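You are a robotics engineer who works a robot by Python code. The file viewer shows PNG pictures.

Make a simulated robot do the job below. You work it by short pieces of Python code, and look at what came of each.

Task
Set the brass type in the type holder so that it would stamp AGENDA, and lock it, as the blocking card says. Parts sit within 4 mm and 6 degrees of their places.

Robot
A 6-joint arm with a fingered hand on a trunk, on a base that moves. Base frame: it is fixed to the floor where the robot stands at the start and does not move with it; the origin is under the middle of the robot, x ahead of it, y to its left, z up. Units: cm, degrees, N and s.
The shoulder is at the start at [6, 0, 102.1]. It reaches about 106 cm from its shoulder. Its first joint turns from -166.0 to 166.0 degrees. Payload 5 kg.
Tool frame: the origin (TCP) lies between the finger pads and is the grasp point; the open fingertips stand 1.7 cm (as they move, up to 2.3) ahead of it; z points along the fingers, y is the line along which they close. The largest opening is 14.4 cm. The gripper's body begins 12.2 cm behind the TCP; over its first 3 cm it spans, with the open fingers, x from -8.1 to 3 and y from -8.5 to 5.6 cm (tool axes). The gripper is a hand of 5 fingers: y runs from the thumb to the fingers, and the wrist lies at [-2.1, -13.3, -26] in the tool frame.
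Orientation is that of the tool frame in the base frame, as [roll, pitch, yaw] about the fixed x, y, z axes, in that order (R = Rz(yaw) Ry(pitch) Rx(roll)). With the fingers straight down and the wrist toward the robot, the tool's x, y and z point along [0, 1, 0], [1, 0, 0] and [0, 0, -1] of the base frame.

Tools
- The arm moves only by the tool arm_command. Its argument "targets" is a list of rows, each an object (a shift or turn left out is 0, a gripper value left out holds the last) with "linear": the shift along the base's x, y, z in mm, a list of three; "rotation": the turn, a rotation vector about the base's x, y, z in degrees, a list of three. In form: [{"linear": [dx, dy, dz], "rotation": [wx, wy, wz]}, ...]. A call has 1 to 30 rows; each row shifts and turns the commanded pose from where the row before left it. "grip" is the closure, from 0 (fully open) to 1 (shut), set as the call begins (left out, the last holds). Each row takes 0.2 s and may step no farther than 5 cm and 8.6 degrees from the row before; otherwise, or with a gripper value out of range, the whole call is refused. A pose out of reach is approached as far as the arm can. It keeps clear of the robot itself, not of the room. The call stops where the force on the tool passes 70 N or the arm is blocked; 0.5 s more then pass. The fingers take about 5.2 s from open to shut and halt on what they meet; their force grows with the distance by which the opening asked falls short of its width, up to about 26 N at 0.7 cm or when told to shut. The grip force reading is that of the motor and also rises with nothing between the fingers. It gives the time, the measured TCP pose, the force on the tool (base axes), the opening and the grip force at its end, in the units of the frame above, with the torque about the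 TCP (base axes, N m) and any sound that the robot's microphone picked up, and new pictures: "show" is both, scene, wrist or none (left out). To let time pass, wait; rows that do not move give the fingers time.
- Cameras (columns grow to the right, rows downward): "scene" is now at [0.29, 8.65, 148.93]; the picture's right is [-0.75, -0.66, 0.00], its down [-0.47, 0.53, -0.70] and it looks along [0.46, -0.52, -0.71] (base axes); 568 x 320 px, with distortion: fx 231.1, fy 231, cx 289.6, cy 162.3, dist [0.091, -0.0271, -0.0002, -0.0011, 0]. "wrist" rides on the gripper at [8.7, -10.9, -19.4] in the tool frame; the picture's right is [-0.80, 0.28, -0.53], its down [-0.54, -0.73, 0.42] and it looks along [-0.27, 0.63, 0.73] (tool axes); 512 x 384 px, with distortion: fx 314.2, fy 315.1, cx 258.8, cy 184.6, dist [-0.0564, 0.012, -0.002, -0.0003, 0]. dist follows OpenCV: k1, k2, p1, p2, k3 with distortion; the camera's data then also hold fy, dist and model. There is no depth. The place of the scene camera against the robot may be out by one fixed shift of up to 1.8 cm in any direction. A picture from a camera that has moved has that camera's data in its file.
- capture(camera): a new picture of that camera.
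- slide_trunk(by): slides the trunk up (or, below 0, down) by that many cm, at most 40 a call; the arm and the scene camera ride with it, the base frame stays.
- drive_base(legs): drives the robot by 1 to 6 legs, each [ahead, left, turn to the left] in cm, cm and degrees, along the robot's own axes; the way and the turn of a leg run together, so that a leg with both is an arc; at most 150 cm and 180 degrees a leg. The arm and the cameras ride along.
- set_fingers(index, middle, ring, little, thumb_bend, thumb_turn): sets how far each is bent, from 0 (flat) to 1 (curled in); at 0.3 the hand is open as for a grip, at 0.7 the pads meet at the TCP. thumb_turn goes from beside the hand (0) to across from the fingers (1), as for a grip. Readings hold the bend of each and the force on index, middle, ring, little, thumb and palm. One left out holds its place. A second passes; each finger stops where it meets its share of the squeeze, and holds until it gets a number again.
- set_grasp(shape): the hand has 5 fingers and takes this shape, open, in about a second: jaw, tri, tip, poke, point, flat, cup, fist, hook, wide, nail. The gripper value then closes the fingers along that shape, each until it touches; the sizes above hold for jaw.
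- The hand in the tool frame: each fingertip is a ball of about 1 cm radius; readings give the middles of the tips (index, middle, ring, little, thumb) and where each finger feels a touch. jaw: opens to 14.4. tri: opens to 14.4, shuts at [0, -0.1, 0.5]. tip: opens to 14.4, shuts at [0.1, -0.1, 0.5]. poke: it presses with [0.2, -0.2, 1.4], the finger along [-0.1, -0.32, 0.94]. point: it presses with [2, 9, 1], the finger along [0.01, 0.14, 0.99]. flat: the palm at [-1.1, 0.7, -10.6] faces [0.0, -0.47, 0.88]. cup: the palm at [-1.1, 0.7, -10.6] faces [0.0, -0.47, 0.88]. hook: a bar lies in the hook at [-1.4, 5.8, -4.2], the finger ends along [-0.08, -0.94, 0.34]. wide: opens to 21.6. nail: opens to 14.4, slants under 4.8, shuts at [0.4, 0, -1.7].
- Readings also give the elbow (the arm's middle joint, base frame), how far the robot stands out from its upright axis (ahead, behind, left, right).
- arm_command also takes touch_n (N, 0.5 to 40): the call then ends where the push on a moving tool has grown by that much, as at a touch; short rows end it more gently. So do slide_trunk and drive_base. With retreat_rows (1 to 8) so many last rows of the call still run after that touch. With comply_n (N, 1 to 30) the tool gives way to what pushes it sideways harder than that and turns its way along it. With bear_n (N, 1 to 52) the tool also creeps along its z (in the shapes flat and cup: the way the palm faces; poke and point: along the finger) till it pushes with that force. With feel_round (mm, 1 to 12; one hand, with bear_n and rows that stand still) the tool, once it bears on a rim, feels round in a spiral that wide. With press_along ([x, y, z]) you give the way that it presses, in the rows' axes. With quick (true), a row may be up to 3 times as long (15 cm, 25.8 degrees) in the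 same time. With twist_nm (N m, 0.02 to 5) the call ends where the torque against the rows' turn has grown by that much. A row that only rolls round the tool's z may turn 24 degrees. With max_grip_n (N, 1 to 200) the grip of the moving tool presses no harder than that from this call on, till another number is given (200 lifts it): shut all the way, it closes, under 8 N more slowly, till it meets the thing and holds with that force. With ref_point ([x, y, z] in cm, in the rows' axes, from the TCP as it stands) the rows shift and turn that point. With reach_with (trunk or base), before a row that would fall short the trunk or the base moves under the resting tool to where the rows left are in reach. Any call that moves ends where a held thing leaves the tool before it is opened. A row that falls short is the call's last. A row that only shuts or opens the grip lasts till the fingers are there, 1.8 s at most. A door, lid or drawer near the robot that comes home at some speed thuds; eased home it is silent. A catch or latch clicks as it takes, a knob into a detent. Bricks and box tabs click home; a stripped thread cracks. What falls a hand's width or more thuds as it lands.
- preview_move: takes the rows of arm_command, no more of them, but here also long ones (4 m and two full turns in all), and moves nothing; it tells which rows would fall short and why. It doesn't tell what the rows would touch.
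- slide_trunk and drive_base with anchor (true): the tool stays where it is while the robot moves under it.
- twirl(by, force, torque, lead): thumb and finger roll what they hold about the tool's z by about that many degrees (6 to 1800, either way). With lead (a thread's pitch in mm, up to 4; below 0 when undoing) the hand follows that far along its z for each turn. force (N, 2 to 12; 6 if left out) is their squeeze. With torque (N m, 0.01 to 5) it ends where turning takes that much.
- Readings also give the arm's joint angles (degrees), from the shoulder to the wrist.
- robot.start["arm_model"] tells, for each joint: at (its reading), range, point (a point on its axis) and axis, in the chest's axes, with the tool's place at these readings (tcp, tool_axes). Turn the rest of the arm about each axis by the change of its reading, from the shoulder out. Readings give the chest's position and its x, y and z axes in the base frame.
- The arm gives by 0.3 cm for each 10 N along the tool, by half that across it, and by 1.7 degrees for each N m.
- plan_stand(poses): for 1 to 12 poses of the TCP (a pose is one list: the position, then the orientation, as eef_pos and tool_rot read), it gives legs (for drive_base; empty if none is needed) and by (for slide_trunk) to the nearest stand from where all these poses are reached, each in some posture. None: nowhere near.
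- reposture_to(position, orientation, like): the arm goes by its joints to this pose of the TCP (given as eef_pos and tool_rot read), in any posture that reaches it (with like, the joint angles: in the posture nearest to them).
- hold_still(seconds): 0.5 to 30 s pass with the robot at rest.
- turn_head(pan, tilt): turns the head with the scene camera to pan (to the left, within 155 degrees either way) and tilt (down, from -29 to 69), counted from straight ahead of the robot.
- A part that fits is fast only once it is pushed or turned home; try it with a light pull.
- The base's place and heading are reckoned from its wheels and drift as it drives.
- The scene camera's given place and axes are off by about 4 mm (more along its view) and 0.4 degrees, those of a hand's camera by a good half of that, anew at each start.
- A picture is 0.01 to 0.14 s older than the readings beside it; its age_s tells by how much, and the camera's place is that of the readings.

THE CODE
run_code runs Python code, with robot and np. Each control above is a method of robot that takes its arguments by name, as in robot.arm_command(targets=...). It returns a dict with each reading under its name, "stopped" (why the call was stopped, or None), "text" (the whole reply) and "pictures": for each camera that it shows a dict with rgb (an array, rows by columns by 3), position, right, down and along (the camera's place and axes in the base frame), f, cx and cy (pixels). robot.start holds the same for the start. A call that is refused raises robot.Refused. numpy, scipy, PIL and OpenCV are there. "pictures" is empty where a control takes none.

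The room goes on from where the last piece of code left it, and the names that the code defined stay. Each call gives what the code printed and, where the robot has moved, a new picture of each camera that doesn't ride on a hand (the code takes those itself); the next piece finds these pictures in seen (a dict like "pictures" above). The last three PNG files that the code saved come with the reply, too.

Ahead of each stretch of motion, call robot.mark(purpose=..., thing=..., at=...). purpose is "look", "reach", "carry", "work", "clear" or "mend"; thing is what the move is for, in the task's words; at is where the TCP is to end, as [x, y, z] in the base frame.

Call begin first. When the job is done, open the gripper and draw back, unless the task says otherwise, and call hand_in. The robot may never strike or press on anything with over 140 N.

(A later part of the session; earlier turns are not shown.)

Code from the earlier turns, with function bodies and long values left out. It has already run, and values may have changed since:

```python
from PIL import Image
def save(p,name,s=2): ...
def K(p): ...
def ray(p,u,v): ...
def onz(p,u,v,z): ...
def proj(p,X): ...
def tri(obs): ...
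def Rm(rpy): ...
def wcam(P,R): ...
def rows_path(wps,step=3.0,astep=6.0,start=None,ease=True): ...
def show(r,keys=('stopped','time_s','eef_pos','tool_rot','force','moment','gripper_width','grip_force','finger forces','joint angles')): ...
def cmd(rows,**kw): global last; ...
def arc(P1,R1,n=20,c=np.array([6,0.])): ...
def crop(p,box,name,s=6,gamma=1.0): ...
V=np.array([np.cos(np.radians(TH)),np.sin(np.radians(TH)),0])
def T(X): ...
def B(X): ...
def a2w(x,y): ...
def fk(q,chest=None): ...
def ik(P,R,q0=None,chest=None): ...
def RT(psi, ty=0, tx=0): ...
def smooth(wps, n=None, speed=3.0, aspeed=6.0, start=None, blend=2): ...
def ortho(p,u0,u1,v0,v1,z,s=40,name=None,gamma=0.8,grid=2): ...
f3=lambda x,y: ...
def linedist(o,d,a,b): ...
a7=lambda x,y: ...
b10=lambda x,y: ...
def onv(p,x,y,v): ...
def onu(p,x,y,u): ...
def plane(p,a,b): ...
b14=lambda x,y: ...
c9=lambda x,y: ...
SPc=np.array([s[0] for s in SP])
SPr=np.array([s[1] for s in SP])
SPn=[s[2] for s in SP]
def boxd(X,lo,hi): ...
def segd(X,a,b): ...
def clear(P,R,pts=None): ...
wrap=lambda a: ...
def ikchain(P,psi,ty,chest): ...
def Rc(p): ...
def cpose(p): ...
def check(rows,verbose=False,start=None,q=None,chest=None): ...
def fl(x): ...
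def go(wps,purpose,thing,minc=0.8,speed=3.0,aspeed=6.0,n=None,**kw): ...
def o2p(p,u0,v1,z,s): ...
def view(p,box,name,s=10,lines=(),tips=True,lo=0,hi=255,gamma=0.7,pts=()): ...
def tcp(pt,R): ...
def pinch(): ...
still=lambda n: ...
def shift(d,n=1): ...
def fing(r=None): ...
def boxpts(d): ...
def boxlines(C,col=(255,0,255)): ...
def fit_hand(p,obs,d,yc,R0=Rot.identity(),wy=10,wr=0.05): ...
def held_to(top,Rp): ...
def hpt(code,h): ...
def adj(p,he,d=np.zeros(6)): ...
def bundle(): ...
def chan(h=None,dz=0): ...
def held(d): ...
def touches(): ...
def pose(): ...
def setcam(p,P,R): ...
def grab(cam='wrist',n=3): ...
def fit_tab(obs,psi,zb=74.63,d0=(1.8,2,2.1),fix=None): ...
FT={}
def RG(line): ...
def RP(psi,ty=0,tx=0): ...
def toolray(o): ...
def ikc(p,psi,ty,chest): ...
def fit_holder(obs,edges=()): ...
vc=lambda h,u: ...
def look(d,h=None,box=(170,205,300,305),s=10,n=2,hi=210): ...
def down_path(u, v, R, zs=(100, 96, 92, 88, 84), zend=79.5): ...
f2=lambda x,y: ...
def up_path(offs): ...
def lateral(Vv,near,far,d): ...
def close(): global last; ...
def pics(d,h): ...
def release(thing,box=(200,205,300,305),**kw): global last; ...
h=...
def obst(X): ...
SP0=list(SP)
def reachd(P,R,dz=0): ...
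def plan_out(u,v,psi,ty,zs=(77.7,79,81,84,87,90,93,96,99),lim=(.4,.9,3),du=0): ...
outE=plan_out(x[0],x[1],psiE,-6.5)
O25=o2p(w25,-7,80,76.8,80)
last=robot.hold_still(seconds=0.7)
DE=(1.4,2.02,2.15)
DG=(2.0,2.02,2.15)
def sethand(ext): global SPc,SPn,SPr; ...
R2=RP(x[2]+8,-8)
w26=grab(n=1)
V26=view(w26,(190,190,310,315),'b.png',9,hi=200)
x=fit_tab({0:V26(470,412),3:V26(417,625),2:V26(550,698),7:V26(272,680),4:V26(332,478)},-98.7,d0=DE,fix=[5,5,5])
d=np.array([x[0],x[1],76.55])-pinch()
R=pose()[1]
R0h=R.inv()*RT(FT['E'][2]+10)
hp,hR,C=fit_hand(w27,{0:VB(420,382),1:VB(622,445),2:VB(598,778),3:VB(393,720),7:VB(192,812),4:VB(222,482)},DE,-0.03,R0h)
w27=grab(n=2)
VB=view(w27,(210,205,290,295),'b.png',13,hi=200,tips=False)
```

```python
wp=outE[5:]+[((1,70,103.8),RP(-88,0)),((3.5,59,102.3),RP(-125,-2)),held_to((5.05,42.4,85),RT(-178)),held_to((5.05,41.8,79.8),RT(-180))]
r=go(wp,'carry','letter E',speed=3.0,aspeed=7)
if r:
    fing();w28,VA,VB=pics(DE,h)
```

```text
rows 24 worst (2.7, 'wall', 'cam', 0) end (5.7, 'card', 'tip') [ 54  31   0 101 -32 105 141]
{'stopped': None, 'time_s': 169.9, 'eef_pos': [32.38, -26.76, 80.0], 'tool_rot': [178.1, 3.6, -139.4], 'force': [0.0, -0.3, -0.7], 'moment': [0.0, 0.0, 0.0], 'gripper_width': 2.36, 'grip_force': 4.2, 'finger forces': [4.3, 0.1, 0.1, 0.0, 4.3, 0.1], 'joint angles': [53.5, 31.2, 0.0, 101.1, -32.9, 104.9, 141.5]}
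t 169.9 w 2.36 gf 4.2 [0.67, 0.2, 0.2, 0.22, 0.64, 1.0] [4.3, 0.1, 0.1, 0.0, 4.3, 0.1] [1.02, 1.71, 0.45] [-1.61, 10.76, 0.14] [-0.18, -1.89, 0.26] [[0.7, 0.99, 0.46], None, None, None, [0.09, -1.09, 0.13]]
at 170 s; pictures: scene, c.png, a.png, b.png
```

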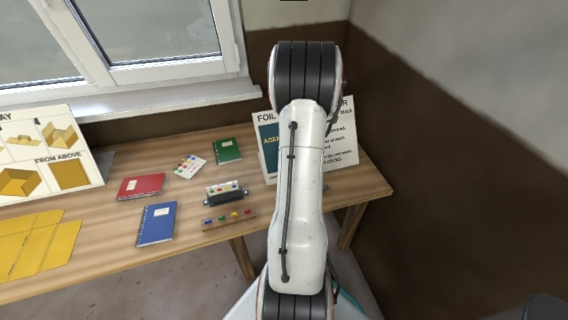

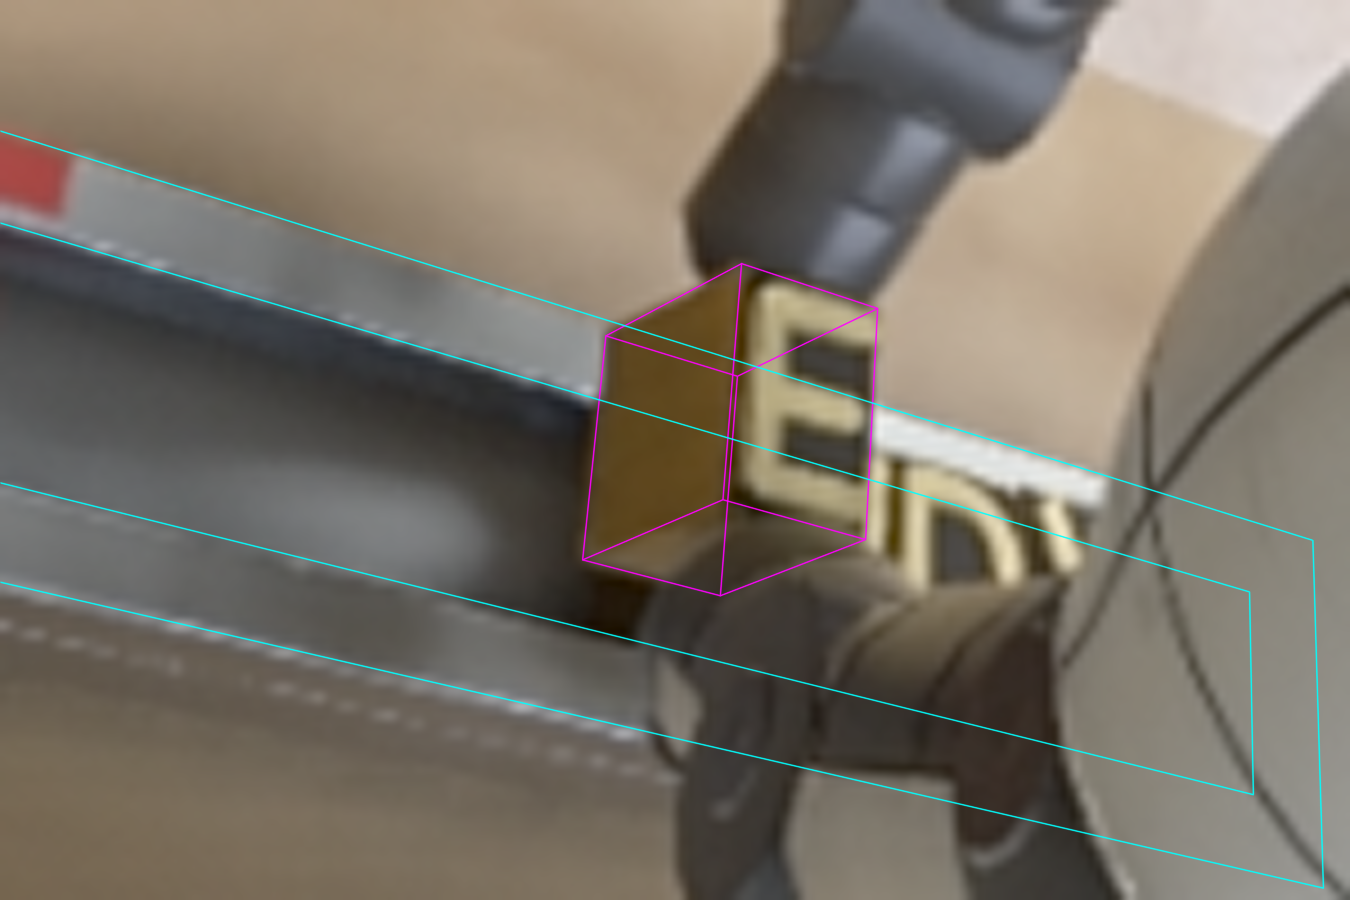

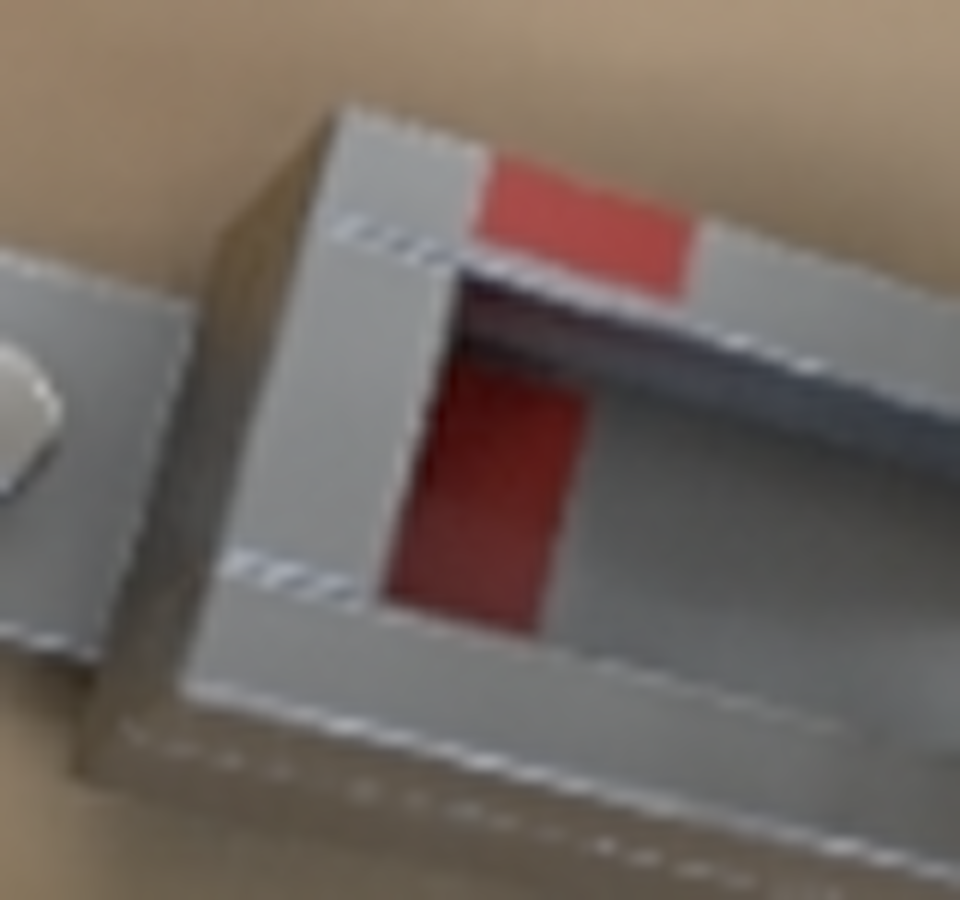

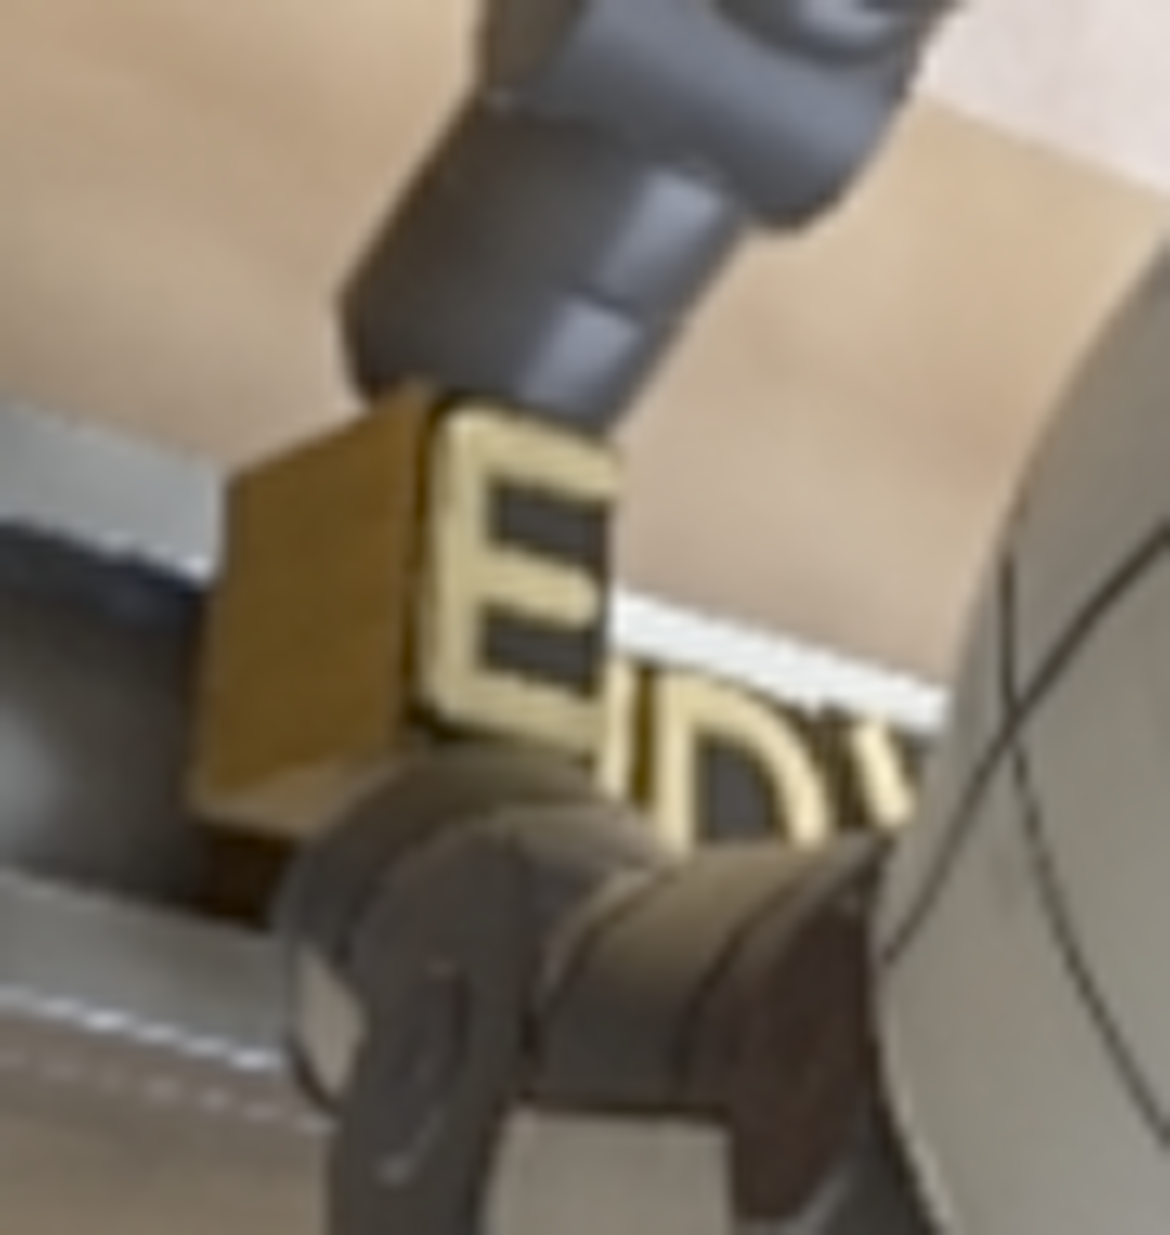

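```python
h=fit_holder([('RoNot',VA(342,98)),('RoFot',VA(177,692)),('RiNit',VA(460,277)),('RiFit',VA(380,598)),('RoFob',VA(75,772))],[('Nit',VB(195,585)),('Fit',VB(250,928)),('Not',VB(215,458)),('Fot',VB(270,1072)),('Not',VB(935,690))])
nR=[hpt('RiNit',h)[0]-7.54,T(onz(*VB(642,668),77.37))[0]+1.76];print(nR,T(held(DE))[4:].mean(0))
uE=np.mean(nR)+0.2+0.7
r=go([held_to((uE,vc(h,uE),79.3),RT(-180+h[2])),held_to((uE,vc(h,uE),78.05),RT(-180+h[2]))],'carry','letter E',speed=0.25,aspeed=1,touch_n=3);fing();touches();print(T(held(DE)).round(2)[[4,7]])
w29,V29=look(DE,h,(160,215,290,305),10,n=2)
```

```text
holder [ 4.19 41.75 -0.18] rms 0.41 LiNit [-3.25 40.7  76.38] LiFit [-3.25 42.84 76.38]
[np.float64(4.094420645292691), np.float64(3.9487151963564697)] [ 4.9825524  41.65918413 77.79796047]
rows 10 worst (4.8, 'card', 'tip', 8) end (4.8, 'card', 'tip') [ 54  33   0 101 -31 102 143]
{'stopped': "stopped in row 10: the force on the tool changed by as much as was asked; the commanded pose now lies on the row's line, as far along as the tool got", 'time_s': 172.7, 'eef_pos': [32.4, -26.94, 78.17], 'tool_rot': [178.6, 4.1, -139.9], 'force': [-0.8, -0.5, -0.1], 'moment': [0.03, 0.0, -0.02], 'gripper_width': 2.36, 'grip_force': 5.0, 'finger forces': [5.4, 0.0, 0.0, 0.0, 4.0, 0.0], 'joint angles': [53.9, 32.9, 0.0, 101.1, -31.1, 102.0, 142.4]}
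t 172.7 w 2.36 gf 5.0 [0.67, 0.2, 0.2, 0.22, 0.64, 1.0] [5.4, 0.0, 0.0, 0.0, 4.0, 0.0] [1.02, 1.71, 0.45] [-1.61, 10.76, 0.14] [-0.18, -1.89, 0.26] [[0.86, 1.24, 0.75], None, None, None, [0.05, -1.01, 0.23]]
touch at [[4.99, 40.55, 77.39], None, None, None, [4.89, 42.94, 77.91]]
[[ 5.77 40.86 75.99]
 [ 5.78 42.88 76.  ]]
at 173 s; pictures: scene, a.png, b.png
```

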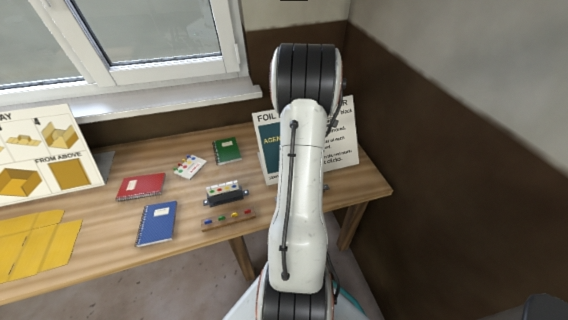

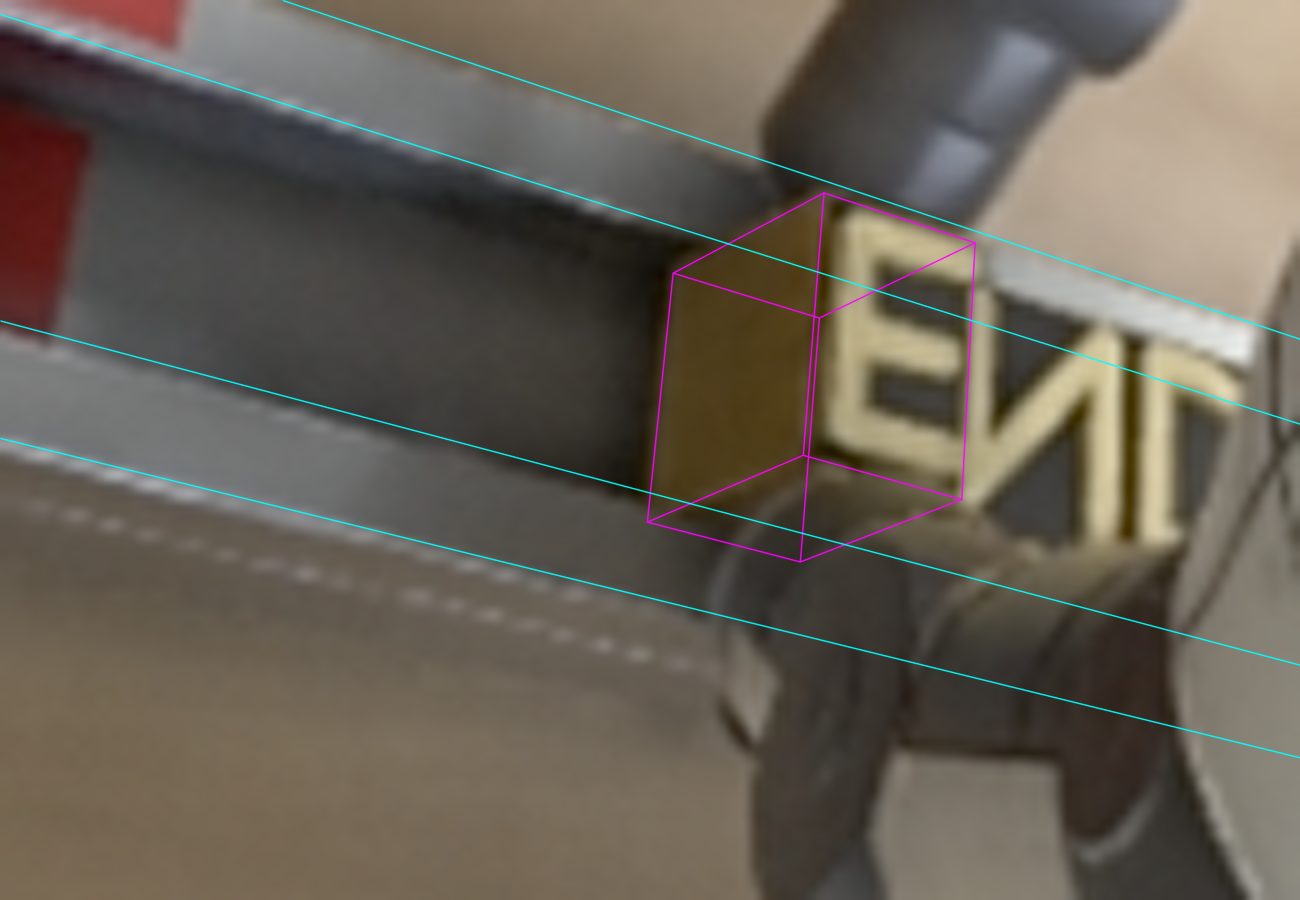

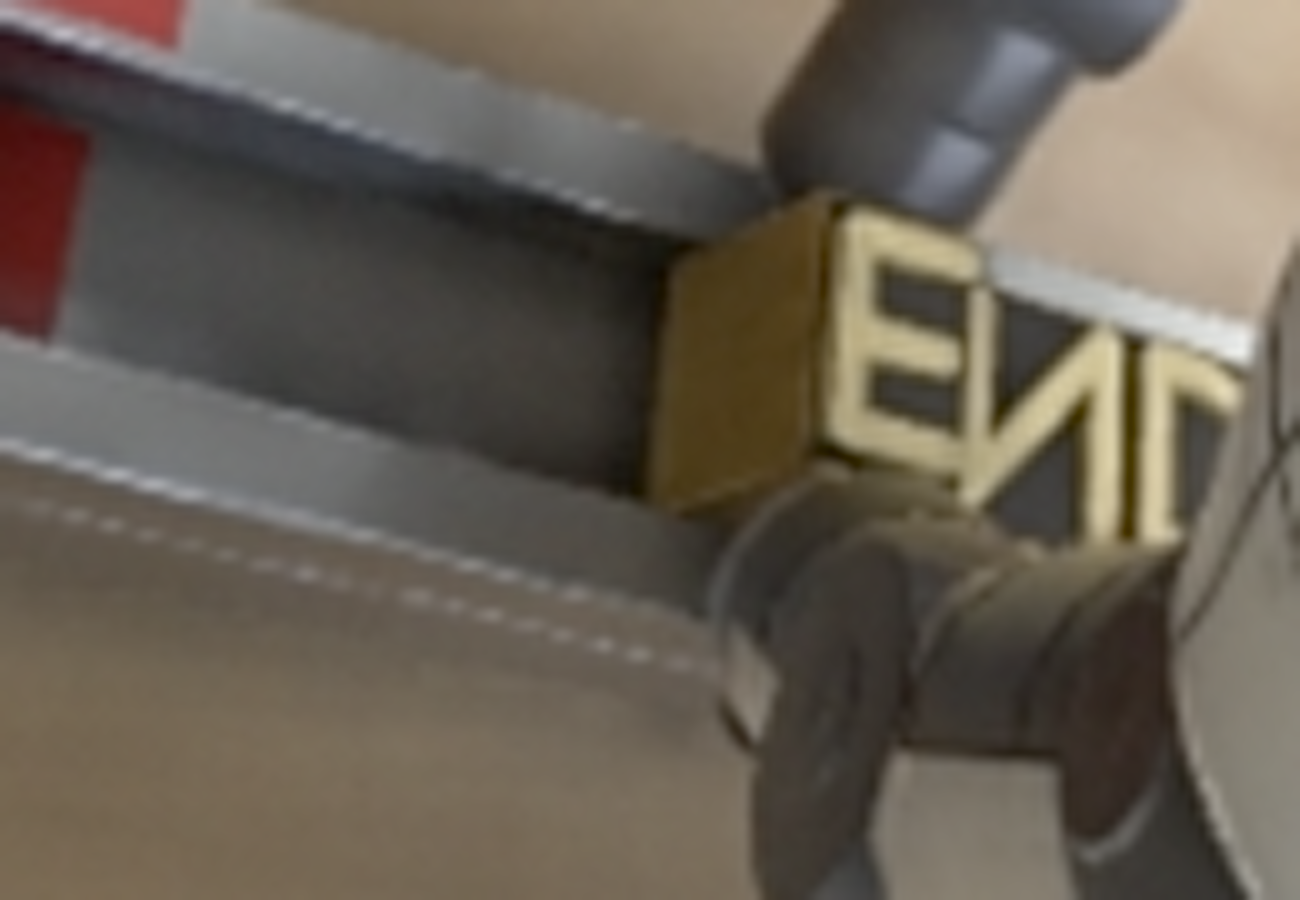

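```python
w30,VA,VB=release('letter E')
```

```text
t 173.6 w 3.8 gf 0.1 [0.59, 0.2, 0.2, 0.22, 0.49, 1.0] [0.1, 0.0, 0.0, 0.1, 0.1, 0.1] [0.87, 3.02, 0.51] [-1.61, 10.76, 0.14] [-0.06, -2.22, 0.45] None
touch at []
at 174 s; pictures: scene, a.png, b.png
```

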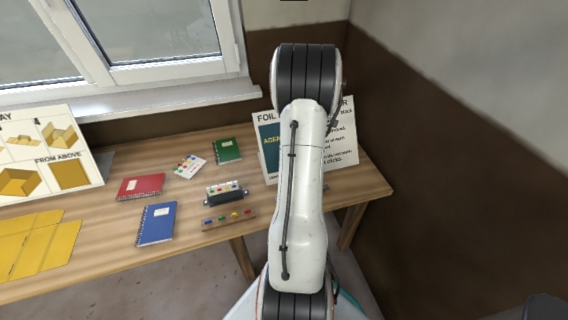

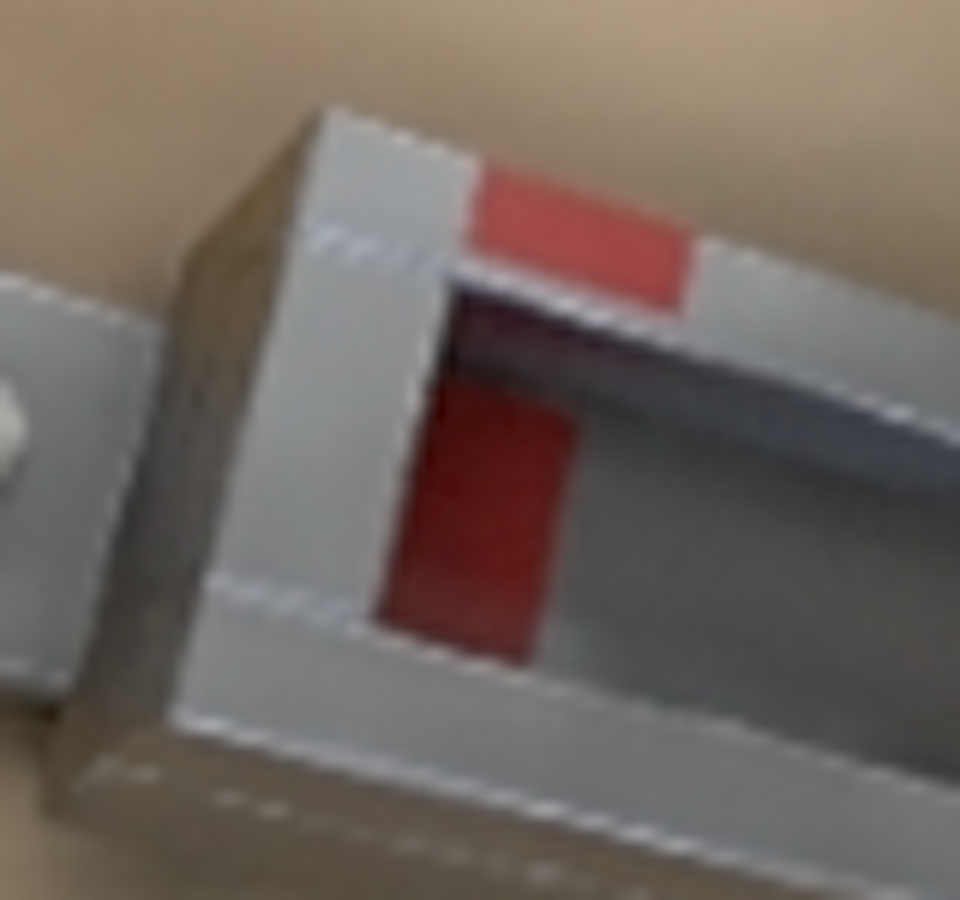

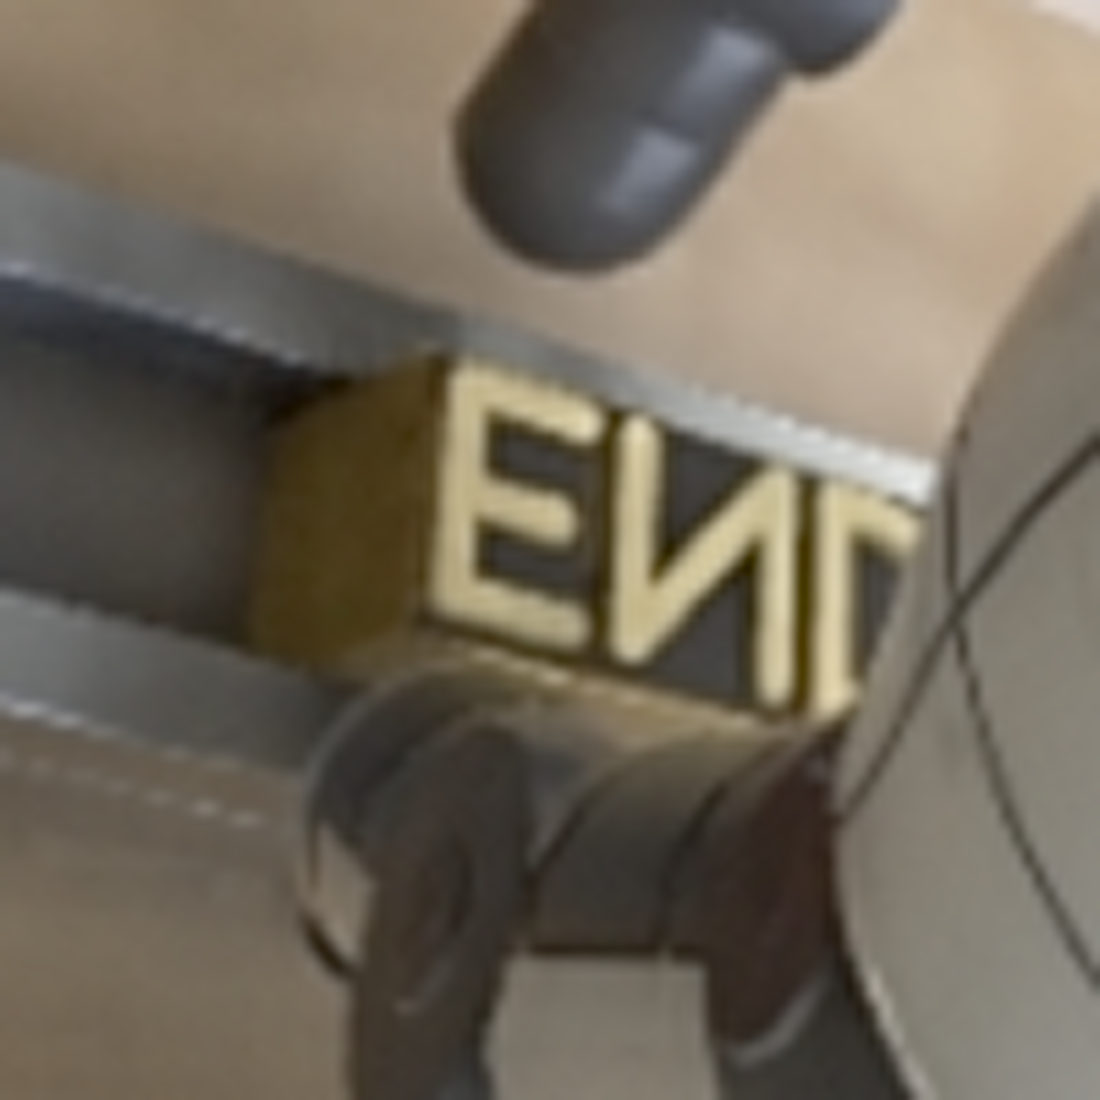

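```python
h=fit_holder([('RoNot',VA(325,100)),('RoFot',VA(165,722)),('RiNit',VA(452,285)),('RiFit',VA(370,622)),('RoFob',VA(42,808))],[('Nit',VB(310,375)),('Fit',VB(240,648)),('Not',VB(400,292)),('Fot',VB(230,765))])
Rend=hpt('RiNit',h)[0]
print([fl(T(onz(*VB(*xy),77.37))-[Rend,0,0]) for xy in[(437,345),(413,615),(598,660),(803,720)]],'foot',T(onz(*VB(268,430),75.2))[0]-Rend)
sethand(0);LINE=(.98,3.7,0.05);PIN=np.array([.48,-.05,.5]);x=FT['G']
for mis in(0,4,8):
    out=[]
    for ty in np.arange(-10,10,1.):
        R=RP(x[2]+mis,ty);c=clear(B(tcp((x[0],x[1],76.5),R)),R);out.append((c[0],float(ty),c[1],c[2]))
    out.sort(reverse=True);print(mis,out[:4])
for ty in(-2,2):
  for dz in(-12,-16,-20):
    Rq=RP(0,ty);Pq=B(tcp((6.9,41.75,77.5-dz),Rq))
    print(ty,dz,robot.preview_move(targets=rows_path([(B([5,60,103]),RP(-90,0)),(Pq+10*V,Rq),(Pq,Rq)],8,20))['text'].split('\n')[0][:110],ik(Pq,Rq,[60,-27,0,145,20,28,-38])[0].round())
```

```text
holder [ 4.22 41.82 -0.28] rms 0.36 LiNit [-3.23 40.78 76.38] LiFit [-3.21 42.92 76.38]
[[-6.15, 40.74, 77.37], [-6.14, 42.69, 77.37], [-7.67, 42.65, 77.37], [-9.49, 42.68, 77.37]] foot -6.084949079983552
0 [(1.4, 0.0, 'wall', 'cam'), (1.2, 1.0, 'strut', 'palm'), (1.0, 2.0, 'strut', 'palm'), (1.0, -1.0, 'wall', 'cam')]
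4 [(1.5, -1.0, 'sill', 'cam'), (1.4, 0.0, 'strut', 'palm'), (1.2, -2.0, 'wall', 'cam'), (1.1, 1.0, 'strut', 'palm')]
8 [(1.5, -1.0, 'sill', 'cam'), (1.4, 0.0, 'strut', 'palm'), (1.3, -2.0, 'sill', 'cam'), (1.2, 1.0, 'strut', 'palm')]
-2 -12 every row is in reach [ 67. -18.   0. 144.  27.  23. -53.]
-2 -16 every row is in reach [ 67. -21.   0. 141.  17.  30. -46.]
-2 -20 every row is in reach [ 67. -24.   0. 137.  10.  37. -43.]
2 -12 every row is in reach [ 70. -16.   0. 142.  32.  27. -61.]
2 -16 every row is in reach [ 70. -20.   0. 139.  22.  34. -53.]
2 -20 every row is in reach [ 70. -22.   0. 135.  16.  41. -49.]
at 174 s; pictures: scene
```

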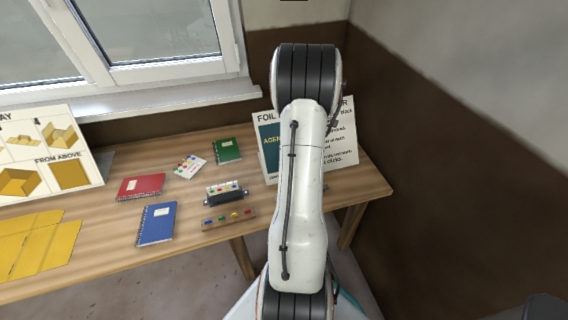

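```python
psiG=x[2]+4
outG=plan_out(x[0],x[1],psiG,-0.5,lim=(.6,2,4))
sethand(1)
P,R1=pose();Pt=T(P)
r=go([(Pt+[0,0,3],R1),(Pt+[0,1.5,7],R1)],'clear','letter E',speed=3)
last=robot.set_fingers(middle=0.97,ring=0.97,little=0.97)
r=go([((2,58,102),RP(-130,0)),((0,69,104),RP(-90,0))]+outG[::-1][:4],'reach','letter G',speed=2.2,aspeed=5.5);print(last['bend'],last['fingertips'])
```

```text
77.7 [0.2 1.1 0. ] (1.7, 'strut', 'palm') 73.6
79 [0.6 2.8 0. ] (2.1, 'strut', 'palm') 73.3
81 [2.  5.5 4. ] (2.4, 'card', 'palm') 72.6
84 [4.  9.5 8. ] (2.4, 'card', 'palm') 72.0
87 [ 5.  11.5 12. ] (2.6, 'card', 'palm') 71.5
90 [ 5.  11.5 12. ] (3.0, 'card', 'palm') 72.1
93 [ 5.  11.5 12. ] (3.0, 'wall', 'cam') 72.7
96 [ 5.  11.5 12. ] (3.0, 'wall', 'cam') 73.5
99 [ 4.  11.5 12. ] (4.0, 'wall', 'cam') 73.4
rows 5 worst (5.1, 'card', 'tip', 0) end (7.5, 'card', 'tip') [ 53  28   0  97 -37 114 137]
{'stopped': None, 'time_s': 175.6, 'eef_pos': [33.77, -27.69, 85.11], 'tool_rot': [178.6, 4.1, -139.8], 'force': [0.0, 0.6, 0.0], 'moment': [0.02, 0.02, 0.0], 'gripper_width': 3.84, 'grip_force': 0.1, 'finger forces': [0.0, 0.0, 0.0, 0.0, 0.0, 0.0], 'joint angles': [53.5, 28.4, 0.0, 96.5, -37.0, 114.7, 136.6]}
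rows 29 worst (2.8, 'card', 'ext', 28) end (2.8, 'card', 'ext') [ 29  50   0  53 -66  95  88]
{'stopped': None, 'time_s': 183.2, 'eef_pos': [67.48, -41.89, 90.33], 'tool_rot': [-177.8, -11.3, -45.2], 'force': [-0.2, -1.0, -0.1], 'moment': [0.03, 0.02, -0.01], 'gripper_width': 4.01, 'grip_force': 0.0, 'finger forces': [0.1, 0.0, 0.0, 0.0, 0.0, 0.0], 'joint angles': [29.6, 50.4, 0.0, 52.8, -65.7, 94.8, 88.6]}
[0.59, 0.88, 0.91, 0.89, 0.63, 1.0] [[0.87, 3.02, 0.51], [-1.43, -2.53, -4.71], [-3.3, -3.01, -6.58], [-4.83, -2.68, -6.48], [0.23, -2.51, 0.45]]
at 183 s; pictures: scene
```

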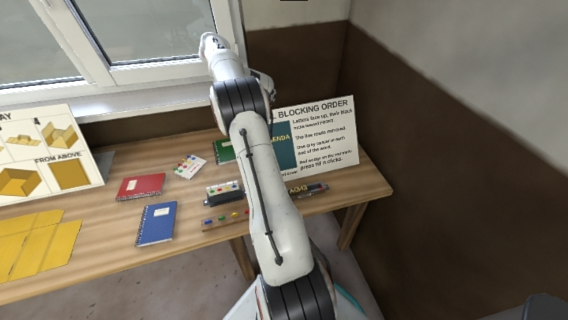

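```python
sethand(0)
r=go(outG[::-1][4:8],'reach','letter G',speed=1.2,aspeed=3);print(last['bend'],last['fingertips'])
w31=grab(n=3);crop(w31,(0,0,512,384),'w.png',2,0.7);print(w31['sd'],pinch());ortho(w31,-7,7,69,81,76.8,80,'a.png',0.7,1);O31=o2p(w31,-7,81,76.8,80)
```

```text
rows 12 worst (2.1, 'strut', 'palm', 11) end (2.1, 'strut', 'palm') [ 29  62   0  46 -68 107  91]
{'stopped': None, 'time_s': 186.5, 'eef_pos': [63.97, -39.61, 79.4], 'tool_rot': [-179.6, -2.9, -56.7], 'force': [1.3, -0.1, 0.5], 'moment': [0.02, -0.04, 0.02], 'gripper_width': 3.96, 'grip_force': 0.1, 'finger forces': [0.0, 0.0, 0.0, 0.1, 0.0, 0.0], 'joint angles': [29.7, 61.7, 0.0, 47.7, -66.9, 105.7, 91.1]}
[0.59, 0.97, 0.97, 0.97, 0.63, 1.0] [[0.87, 3.02, 0.51], [-1.41, -1.42, -7.49], [-3.56, -1.75, -8.23], [-5.0, -1.72, -8.83], [-0.02, -2.33, 0.37]]
1.837195873260498 [-1.99 75.6  78.98]
at 187 s; pictures: scene, w.png, a.png
```

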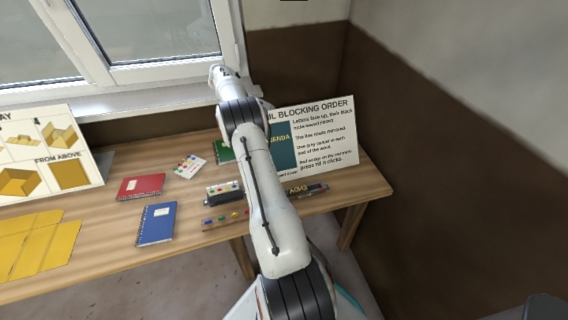

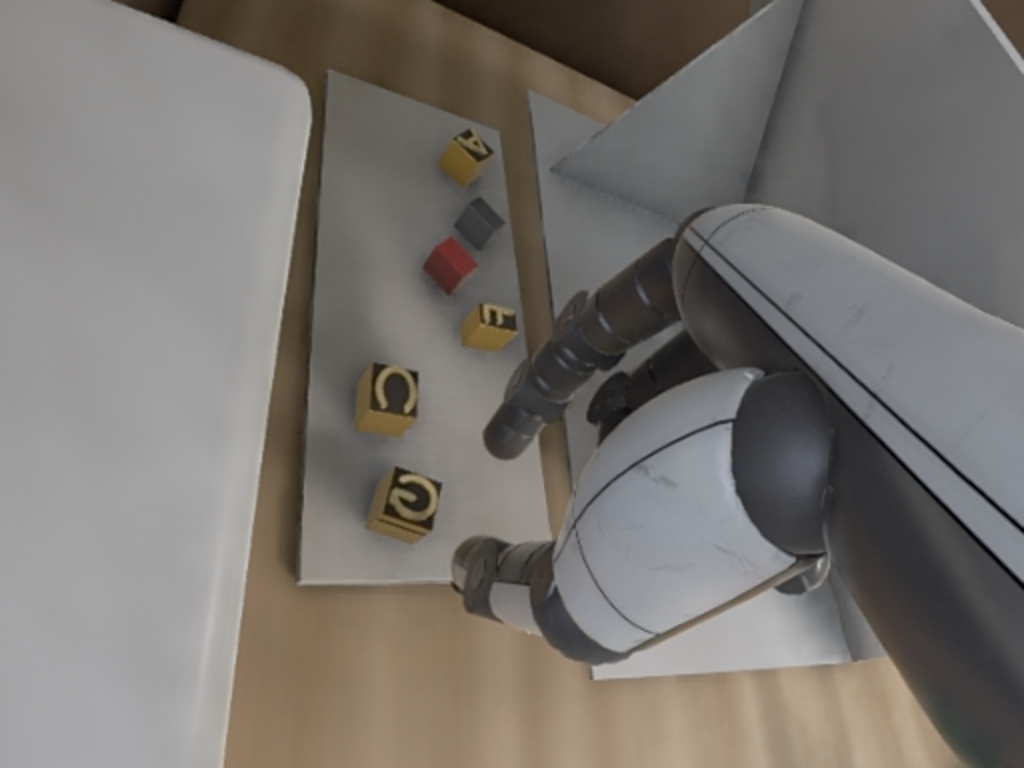

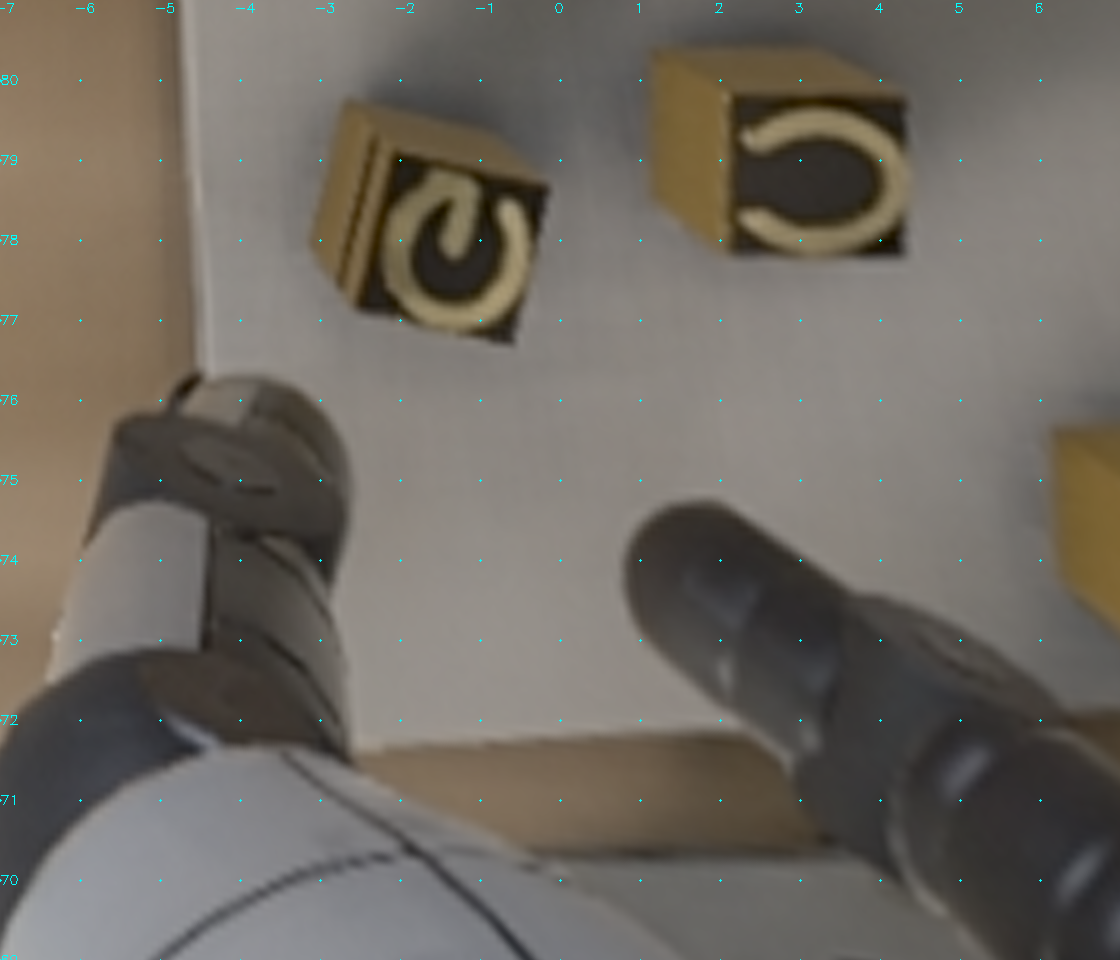

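```python
import inspect
print(pose()[0], pinch(), fing())
```

```text
t 186.5 w 3.96 gf 0.1 [0.59, 0.97, 0.97, 0.97, 0.63, 1.0] [0.0, 0.0, 0.0, 0.1, 0.0, 0.0] [0.87, 3.02, 0.51] [-1.41, -1.42, -7.49] [-0.02, -2.33, 0.37] None
[ 63.89204805 -39.56153002  79.4591555 ] [-1.99 75.6  78.98] None
at 187 s; pictures: none, as the robot has not moved
```

```python
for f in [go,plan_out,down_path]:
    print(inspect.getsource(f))
xg=fit_tab({0:O31(552,186),1:O31(515,346),2:O31(356,310),3:O31(393,150),7:O31(346,98),6:O31(308,242),4:O31(490,130)},-103,d0=DG)
p=grab(n=4);w32=p
Cg=B([xg[0],xg[1],74.63+xg[5]])+RT(xg[2]).apply(boxpts(xg[3:6]))
print(proj(p,Cg).round(1))
c=proj(p,Cg).mean(0).astype(int)
V32=view(p,(c[0]-70,c[1]-55,c[0]+70,c[1]+55),'a.png',8,lines=boxlines(Cg),hi=220)
Image.fromarray(p['rgb']).resize((1024,768)).save('b.png')
ortho(p,-6,10,70,84,76.8,70,'c.png')
```

```text
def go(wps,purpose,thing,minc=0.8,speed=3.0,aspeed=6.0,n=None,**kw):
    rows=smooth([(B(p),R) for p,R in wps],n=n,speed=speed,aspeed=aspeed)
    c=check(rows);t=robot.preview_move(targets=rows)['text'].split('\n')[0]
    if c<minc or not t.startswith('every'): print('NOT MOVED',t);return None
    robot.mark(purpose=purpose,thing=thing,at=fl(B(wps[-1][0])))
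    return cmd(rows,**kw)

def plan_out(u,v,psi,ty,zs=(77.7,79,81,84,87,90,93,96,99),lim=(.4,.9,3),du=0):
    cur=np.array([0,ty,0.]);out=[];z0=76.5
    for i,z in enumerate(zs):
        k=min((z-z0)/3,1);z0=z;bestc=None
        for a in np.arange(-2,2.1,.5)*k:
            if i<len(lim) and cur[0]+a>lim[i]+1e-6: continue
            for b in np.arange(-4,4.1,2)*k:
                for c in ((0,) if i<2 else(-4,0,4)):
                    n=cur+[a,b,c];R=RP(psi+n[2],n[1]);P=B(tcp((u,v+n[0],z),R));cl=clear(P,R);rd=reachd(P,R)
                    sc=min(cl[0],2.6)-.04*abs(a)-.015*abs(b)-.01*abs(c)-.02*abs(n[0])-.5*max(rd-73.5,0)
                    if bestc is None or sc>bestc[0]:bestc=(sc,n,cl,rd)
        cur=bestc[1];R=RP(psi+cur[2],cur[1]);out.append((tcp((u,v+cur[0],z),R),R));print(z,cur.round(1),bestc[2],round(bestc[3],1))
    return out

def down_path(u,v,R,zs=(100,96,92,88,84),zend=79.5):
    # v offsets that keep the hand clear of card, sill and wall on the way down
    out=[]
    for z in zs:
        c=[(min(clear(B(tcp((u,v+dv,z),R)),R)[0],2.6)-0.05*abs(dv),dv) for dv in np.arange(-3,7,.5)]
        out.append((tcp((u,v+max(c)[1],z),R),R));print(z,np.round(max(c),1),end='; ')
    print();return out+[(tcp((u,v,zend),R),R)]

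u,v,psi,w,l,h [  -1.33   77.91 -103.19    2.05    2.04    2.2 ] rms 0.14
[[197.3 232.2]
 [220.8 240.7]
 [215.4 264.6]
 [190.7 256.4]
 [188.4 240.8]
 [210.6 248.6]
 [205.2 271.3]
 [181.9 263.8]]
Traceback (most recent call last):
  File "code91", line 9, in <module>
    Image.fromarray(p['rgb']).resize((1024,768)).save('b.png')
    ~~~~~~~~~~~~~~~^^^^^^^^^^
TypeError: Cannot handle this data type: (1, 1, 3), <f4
at 187 s; pictures: a.png
```

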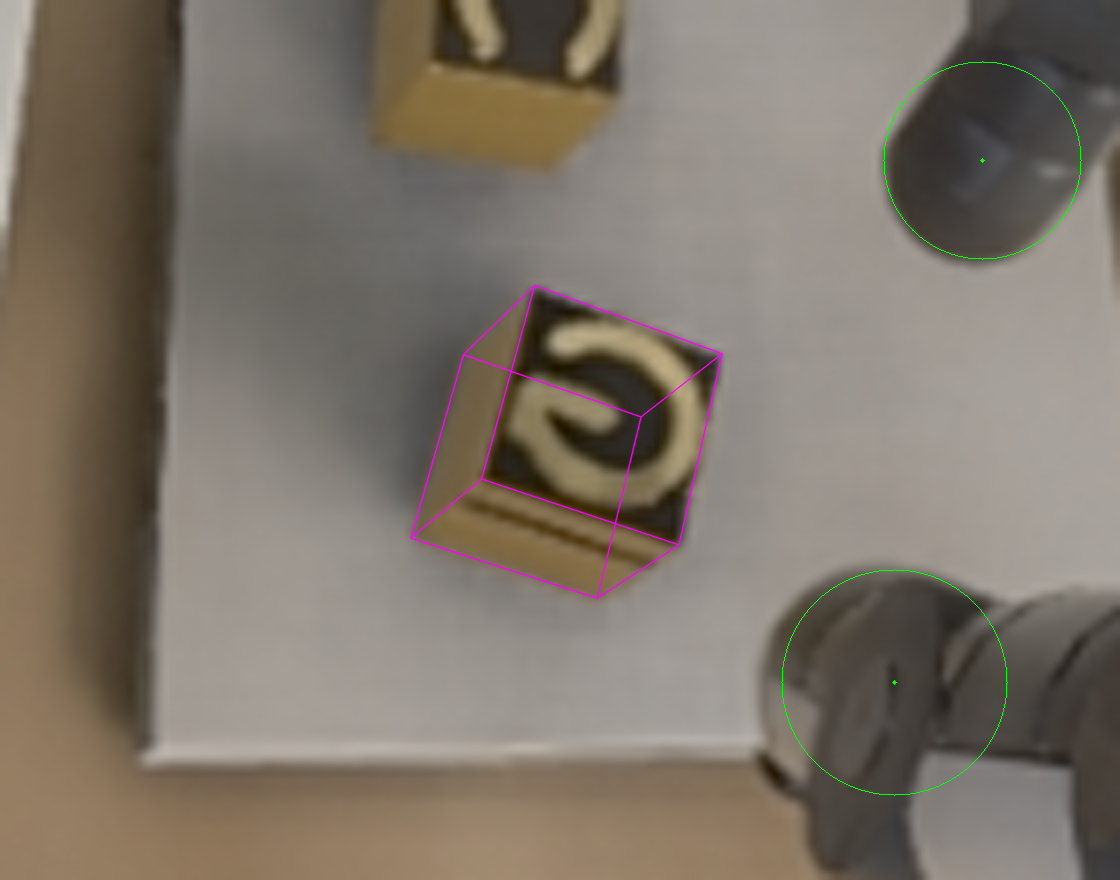

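```python
ortho(w32,-6,10,70,84,76.8,70,'c.png')
for psi in(-103,-100,-97):
  for ty in (0,3,6,9,12,15,18):
    R=RP(psi,ty);o=[]
    for z in (76.5,78,79.5,81):
        P=B(tcp((-1.33,77.91,z),R));o.append((clear(P,R),round(reachd(P,R),1)))
    print(psi,ty,o)
```

```text
-103 0 [((-1.6, 'wall', 'cam'), np.float64(77.8)), ((-1.6, 'wall', 'cam'), np.float64(77.9)), ((-1.6, 'wall', 'cam'), np.float64(77.9)), ((-1.6, 'wall', 'cam'), np.float64(78.0))]
-103 3 [((-0.5, 'wall', 'cam'), np.float64(76.5)), ((-0.5, 'wall', 'cam'), np.float64(76.5)), ((-0.5, 'wall', 'cam'), np.float64(76.6)), ((-0.5, 'wall', 'cam'), np.float64(76.7))]
-103 6 [((0.6, 'wall', 'cam'), np.float64(75.2)), ((0.6, 'wall', 'cam'), np.float64(75.2)), ((0.6, 'wall', 'cam'), np.float64(75.3)), ((0.6, 'wall', 'cam'), np.float64(75.3))]
-103 9 [((1.7, 'wall', 'cam'), np.float64(73.9)), ((1.7, 'wall', 'cam'), np.float64(73.9)), ((1.7, 'wall', 'cam'), np.float64(73.9)), ((1.7, 'wall', 'cam'), np.float64(74.0))]
-103 12 [((1.6, 'strut', 'palm'), np.float64(72.5)), ((2.0, 'strut', 'palm'), np.float64(72.6)), ((2.5, 'strut', 'palm'), np.float64(72.6)), ((2.8, 'wall', 'cam'), np.float64(72.7))]
-103 15 [((1.1, 'strut', 'palm'), np.float64(71.3)), ((1.5, 'strut', 'palm'), np.float64(71.3)), ((1.9, 'strut', 'palm'), np.float64(71.3)), ((2.3, 'strut', 'palm'), np.float64(71.4))]
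-103 18 [((0.5, 'strut', 'palm'), np.float64(70.0)), ((1.0, 'strut', 'palm'), np.float64(70.0)), ((1.4, 'strut', 'palm'), np.float64(70.0)), ((1.8, 'strut', 'palm'), np.float64(70.1))]
-100 0 [((-1.2, 'wall', 'cam'), np.float64(77.1)), ((-1.2, 'wall', 'cam'), np.float64(77.2)), ((-1.2, 'wall', 'cam'), np.float64(77.2)), ((-1.2, 'wall', 'cam'), np.float64(77.3))]
-100 3 [((-0.2, 'wall', 'cam'), np.float64(75.8)), ((-0.2, 'wall', 'cam'), np.float64(75.8)), ((-0.2, 'wall', 'cam'), np.float64(75.9)), ((-0.2, 'wall', 'cam'), np.float64(76.0))]
-100 6 [((0.9, 'wall', 'cam'), np.float64(74.4)), ((0.9, 'wall', 'cam'), np.float64(74.5)), ((0.9, 'wall', 'cam'), np.float64(74.5)), ((0.9, 'wall', 'cam'), np.float64(74.6))]
-100 9 [((2.1, 'wall', 'cam'), np.float64(73.1)), ((2.1, 'wall', 'cam'), np.float64(73.1)), ((2.1, 'wall', 'cam'), np.float64(73.2)), ((2.1, 'wall', 'cam'), np.float64(73.3))]
-100 12 [((1.6, 'strut', 'palm'), np.float64(71.8)), ((2.0, 'strut', 'palm'), np.float64(71.8)), ((2.5, 'strut', 'palm'), np.float64(71.9)), ((2.7, 'card', 'palm'), np.float64(71.9))]
-100 15 [((1.0, 'strut', 'palm'), np.float64(70.5)), ((1.4, 'strut', 'palm'), np.float64(70.5)), ((1.9, 'strut', 'palm'), np.float64(70.5)), ((2.2, 'card', 'palm'), np.float64(70.6))]
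-100 18 [((0.5, 'strut', 'palm'), np.float64(69.2)), ((0.9, 'strut', 'palm'), np.float64(69.2)), ((1.3, 'strut', 'palm'), np.float64(69.2)), ((1.7, 'strut', 'palm'), np.float64(69.3))]
-97 0 [((-0.8, 'wall', 'cam'), np.float64(76.4)), ((-0.8, 'wall', 'cam'), np.float64(76.5)), ((-0.8, 'wall', 'cam'), np.float64(76.5)), ((-0.8, 'wall', 'cam'), np.float64(76.6))]
-97 3 [((0.2, 'wall', 'cam'), np.float64(75.1)), ((0.2, 'wall', 'cam'), np.float64(75.1)), ((0.2, 'wall', 'cam'), np.float64(75.2)), ((0.2, 'wall', 'cam'), np.float64(75.3))]
-97 6 [((1.3, 'wall', 'cam'), np.float64(73.7)), ((1.3, 'wall', 'cam'), np.float64(73.8)), ((1.3, 'wall', 'cam'), np.float64(73.8)), ((1.3, 'wall', 'cam'), np.float64(73.9))]
-97 9 [((2.3, 'strut', 'palm'), np.float64(72.4)), ((2.5, 'wall', 'cam'), np.float64(72.4)), ((2.5, 'wall', 'cam'), np.float64(72.5)), ((2.5, 'wall', 'cam'), np.float64(72.5))]
-97 12 [((1.7, 'strut', 'palm'), np.float64(71.0)), ((2.1, 'strut', 'palm'), np.float64(71.1)), ((2.5, 'strut', 'palm'), np.float64(71.1)), ((2.3, 'card', 'palm'), np.float64(71.2))]
-97 15 [((1.1, 'strut', 'palm'), np.float64(69.7)), ((1.5, 'strut', 'palm'), np.float64(69.7)), ((1.9, 'strut', 'palm'), np.float64(69.8)), ((1.8, 'card', 'palm'), np.float64(69.8))]
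-97 18 [((0.5, 'strut', 'palm'), np.float64(68.4)), ((0.9, 'strut', 'palm'), np.float64(68.4)), ((1.3, 'strut', 'palm'), np.float64(68.4)), ((1.5, 'card', 'palm'), np.float64(68.5))]
at 187 s; pictures: c.png
```

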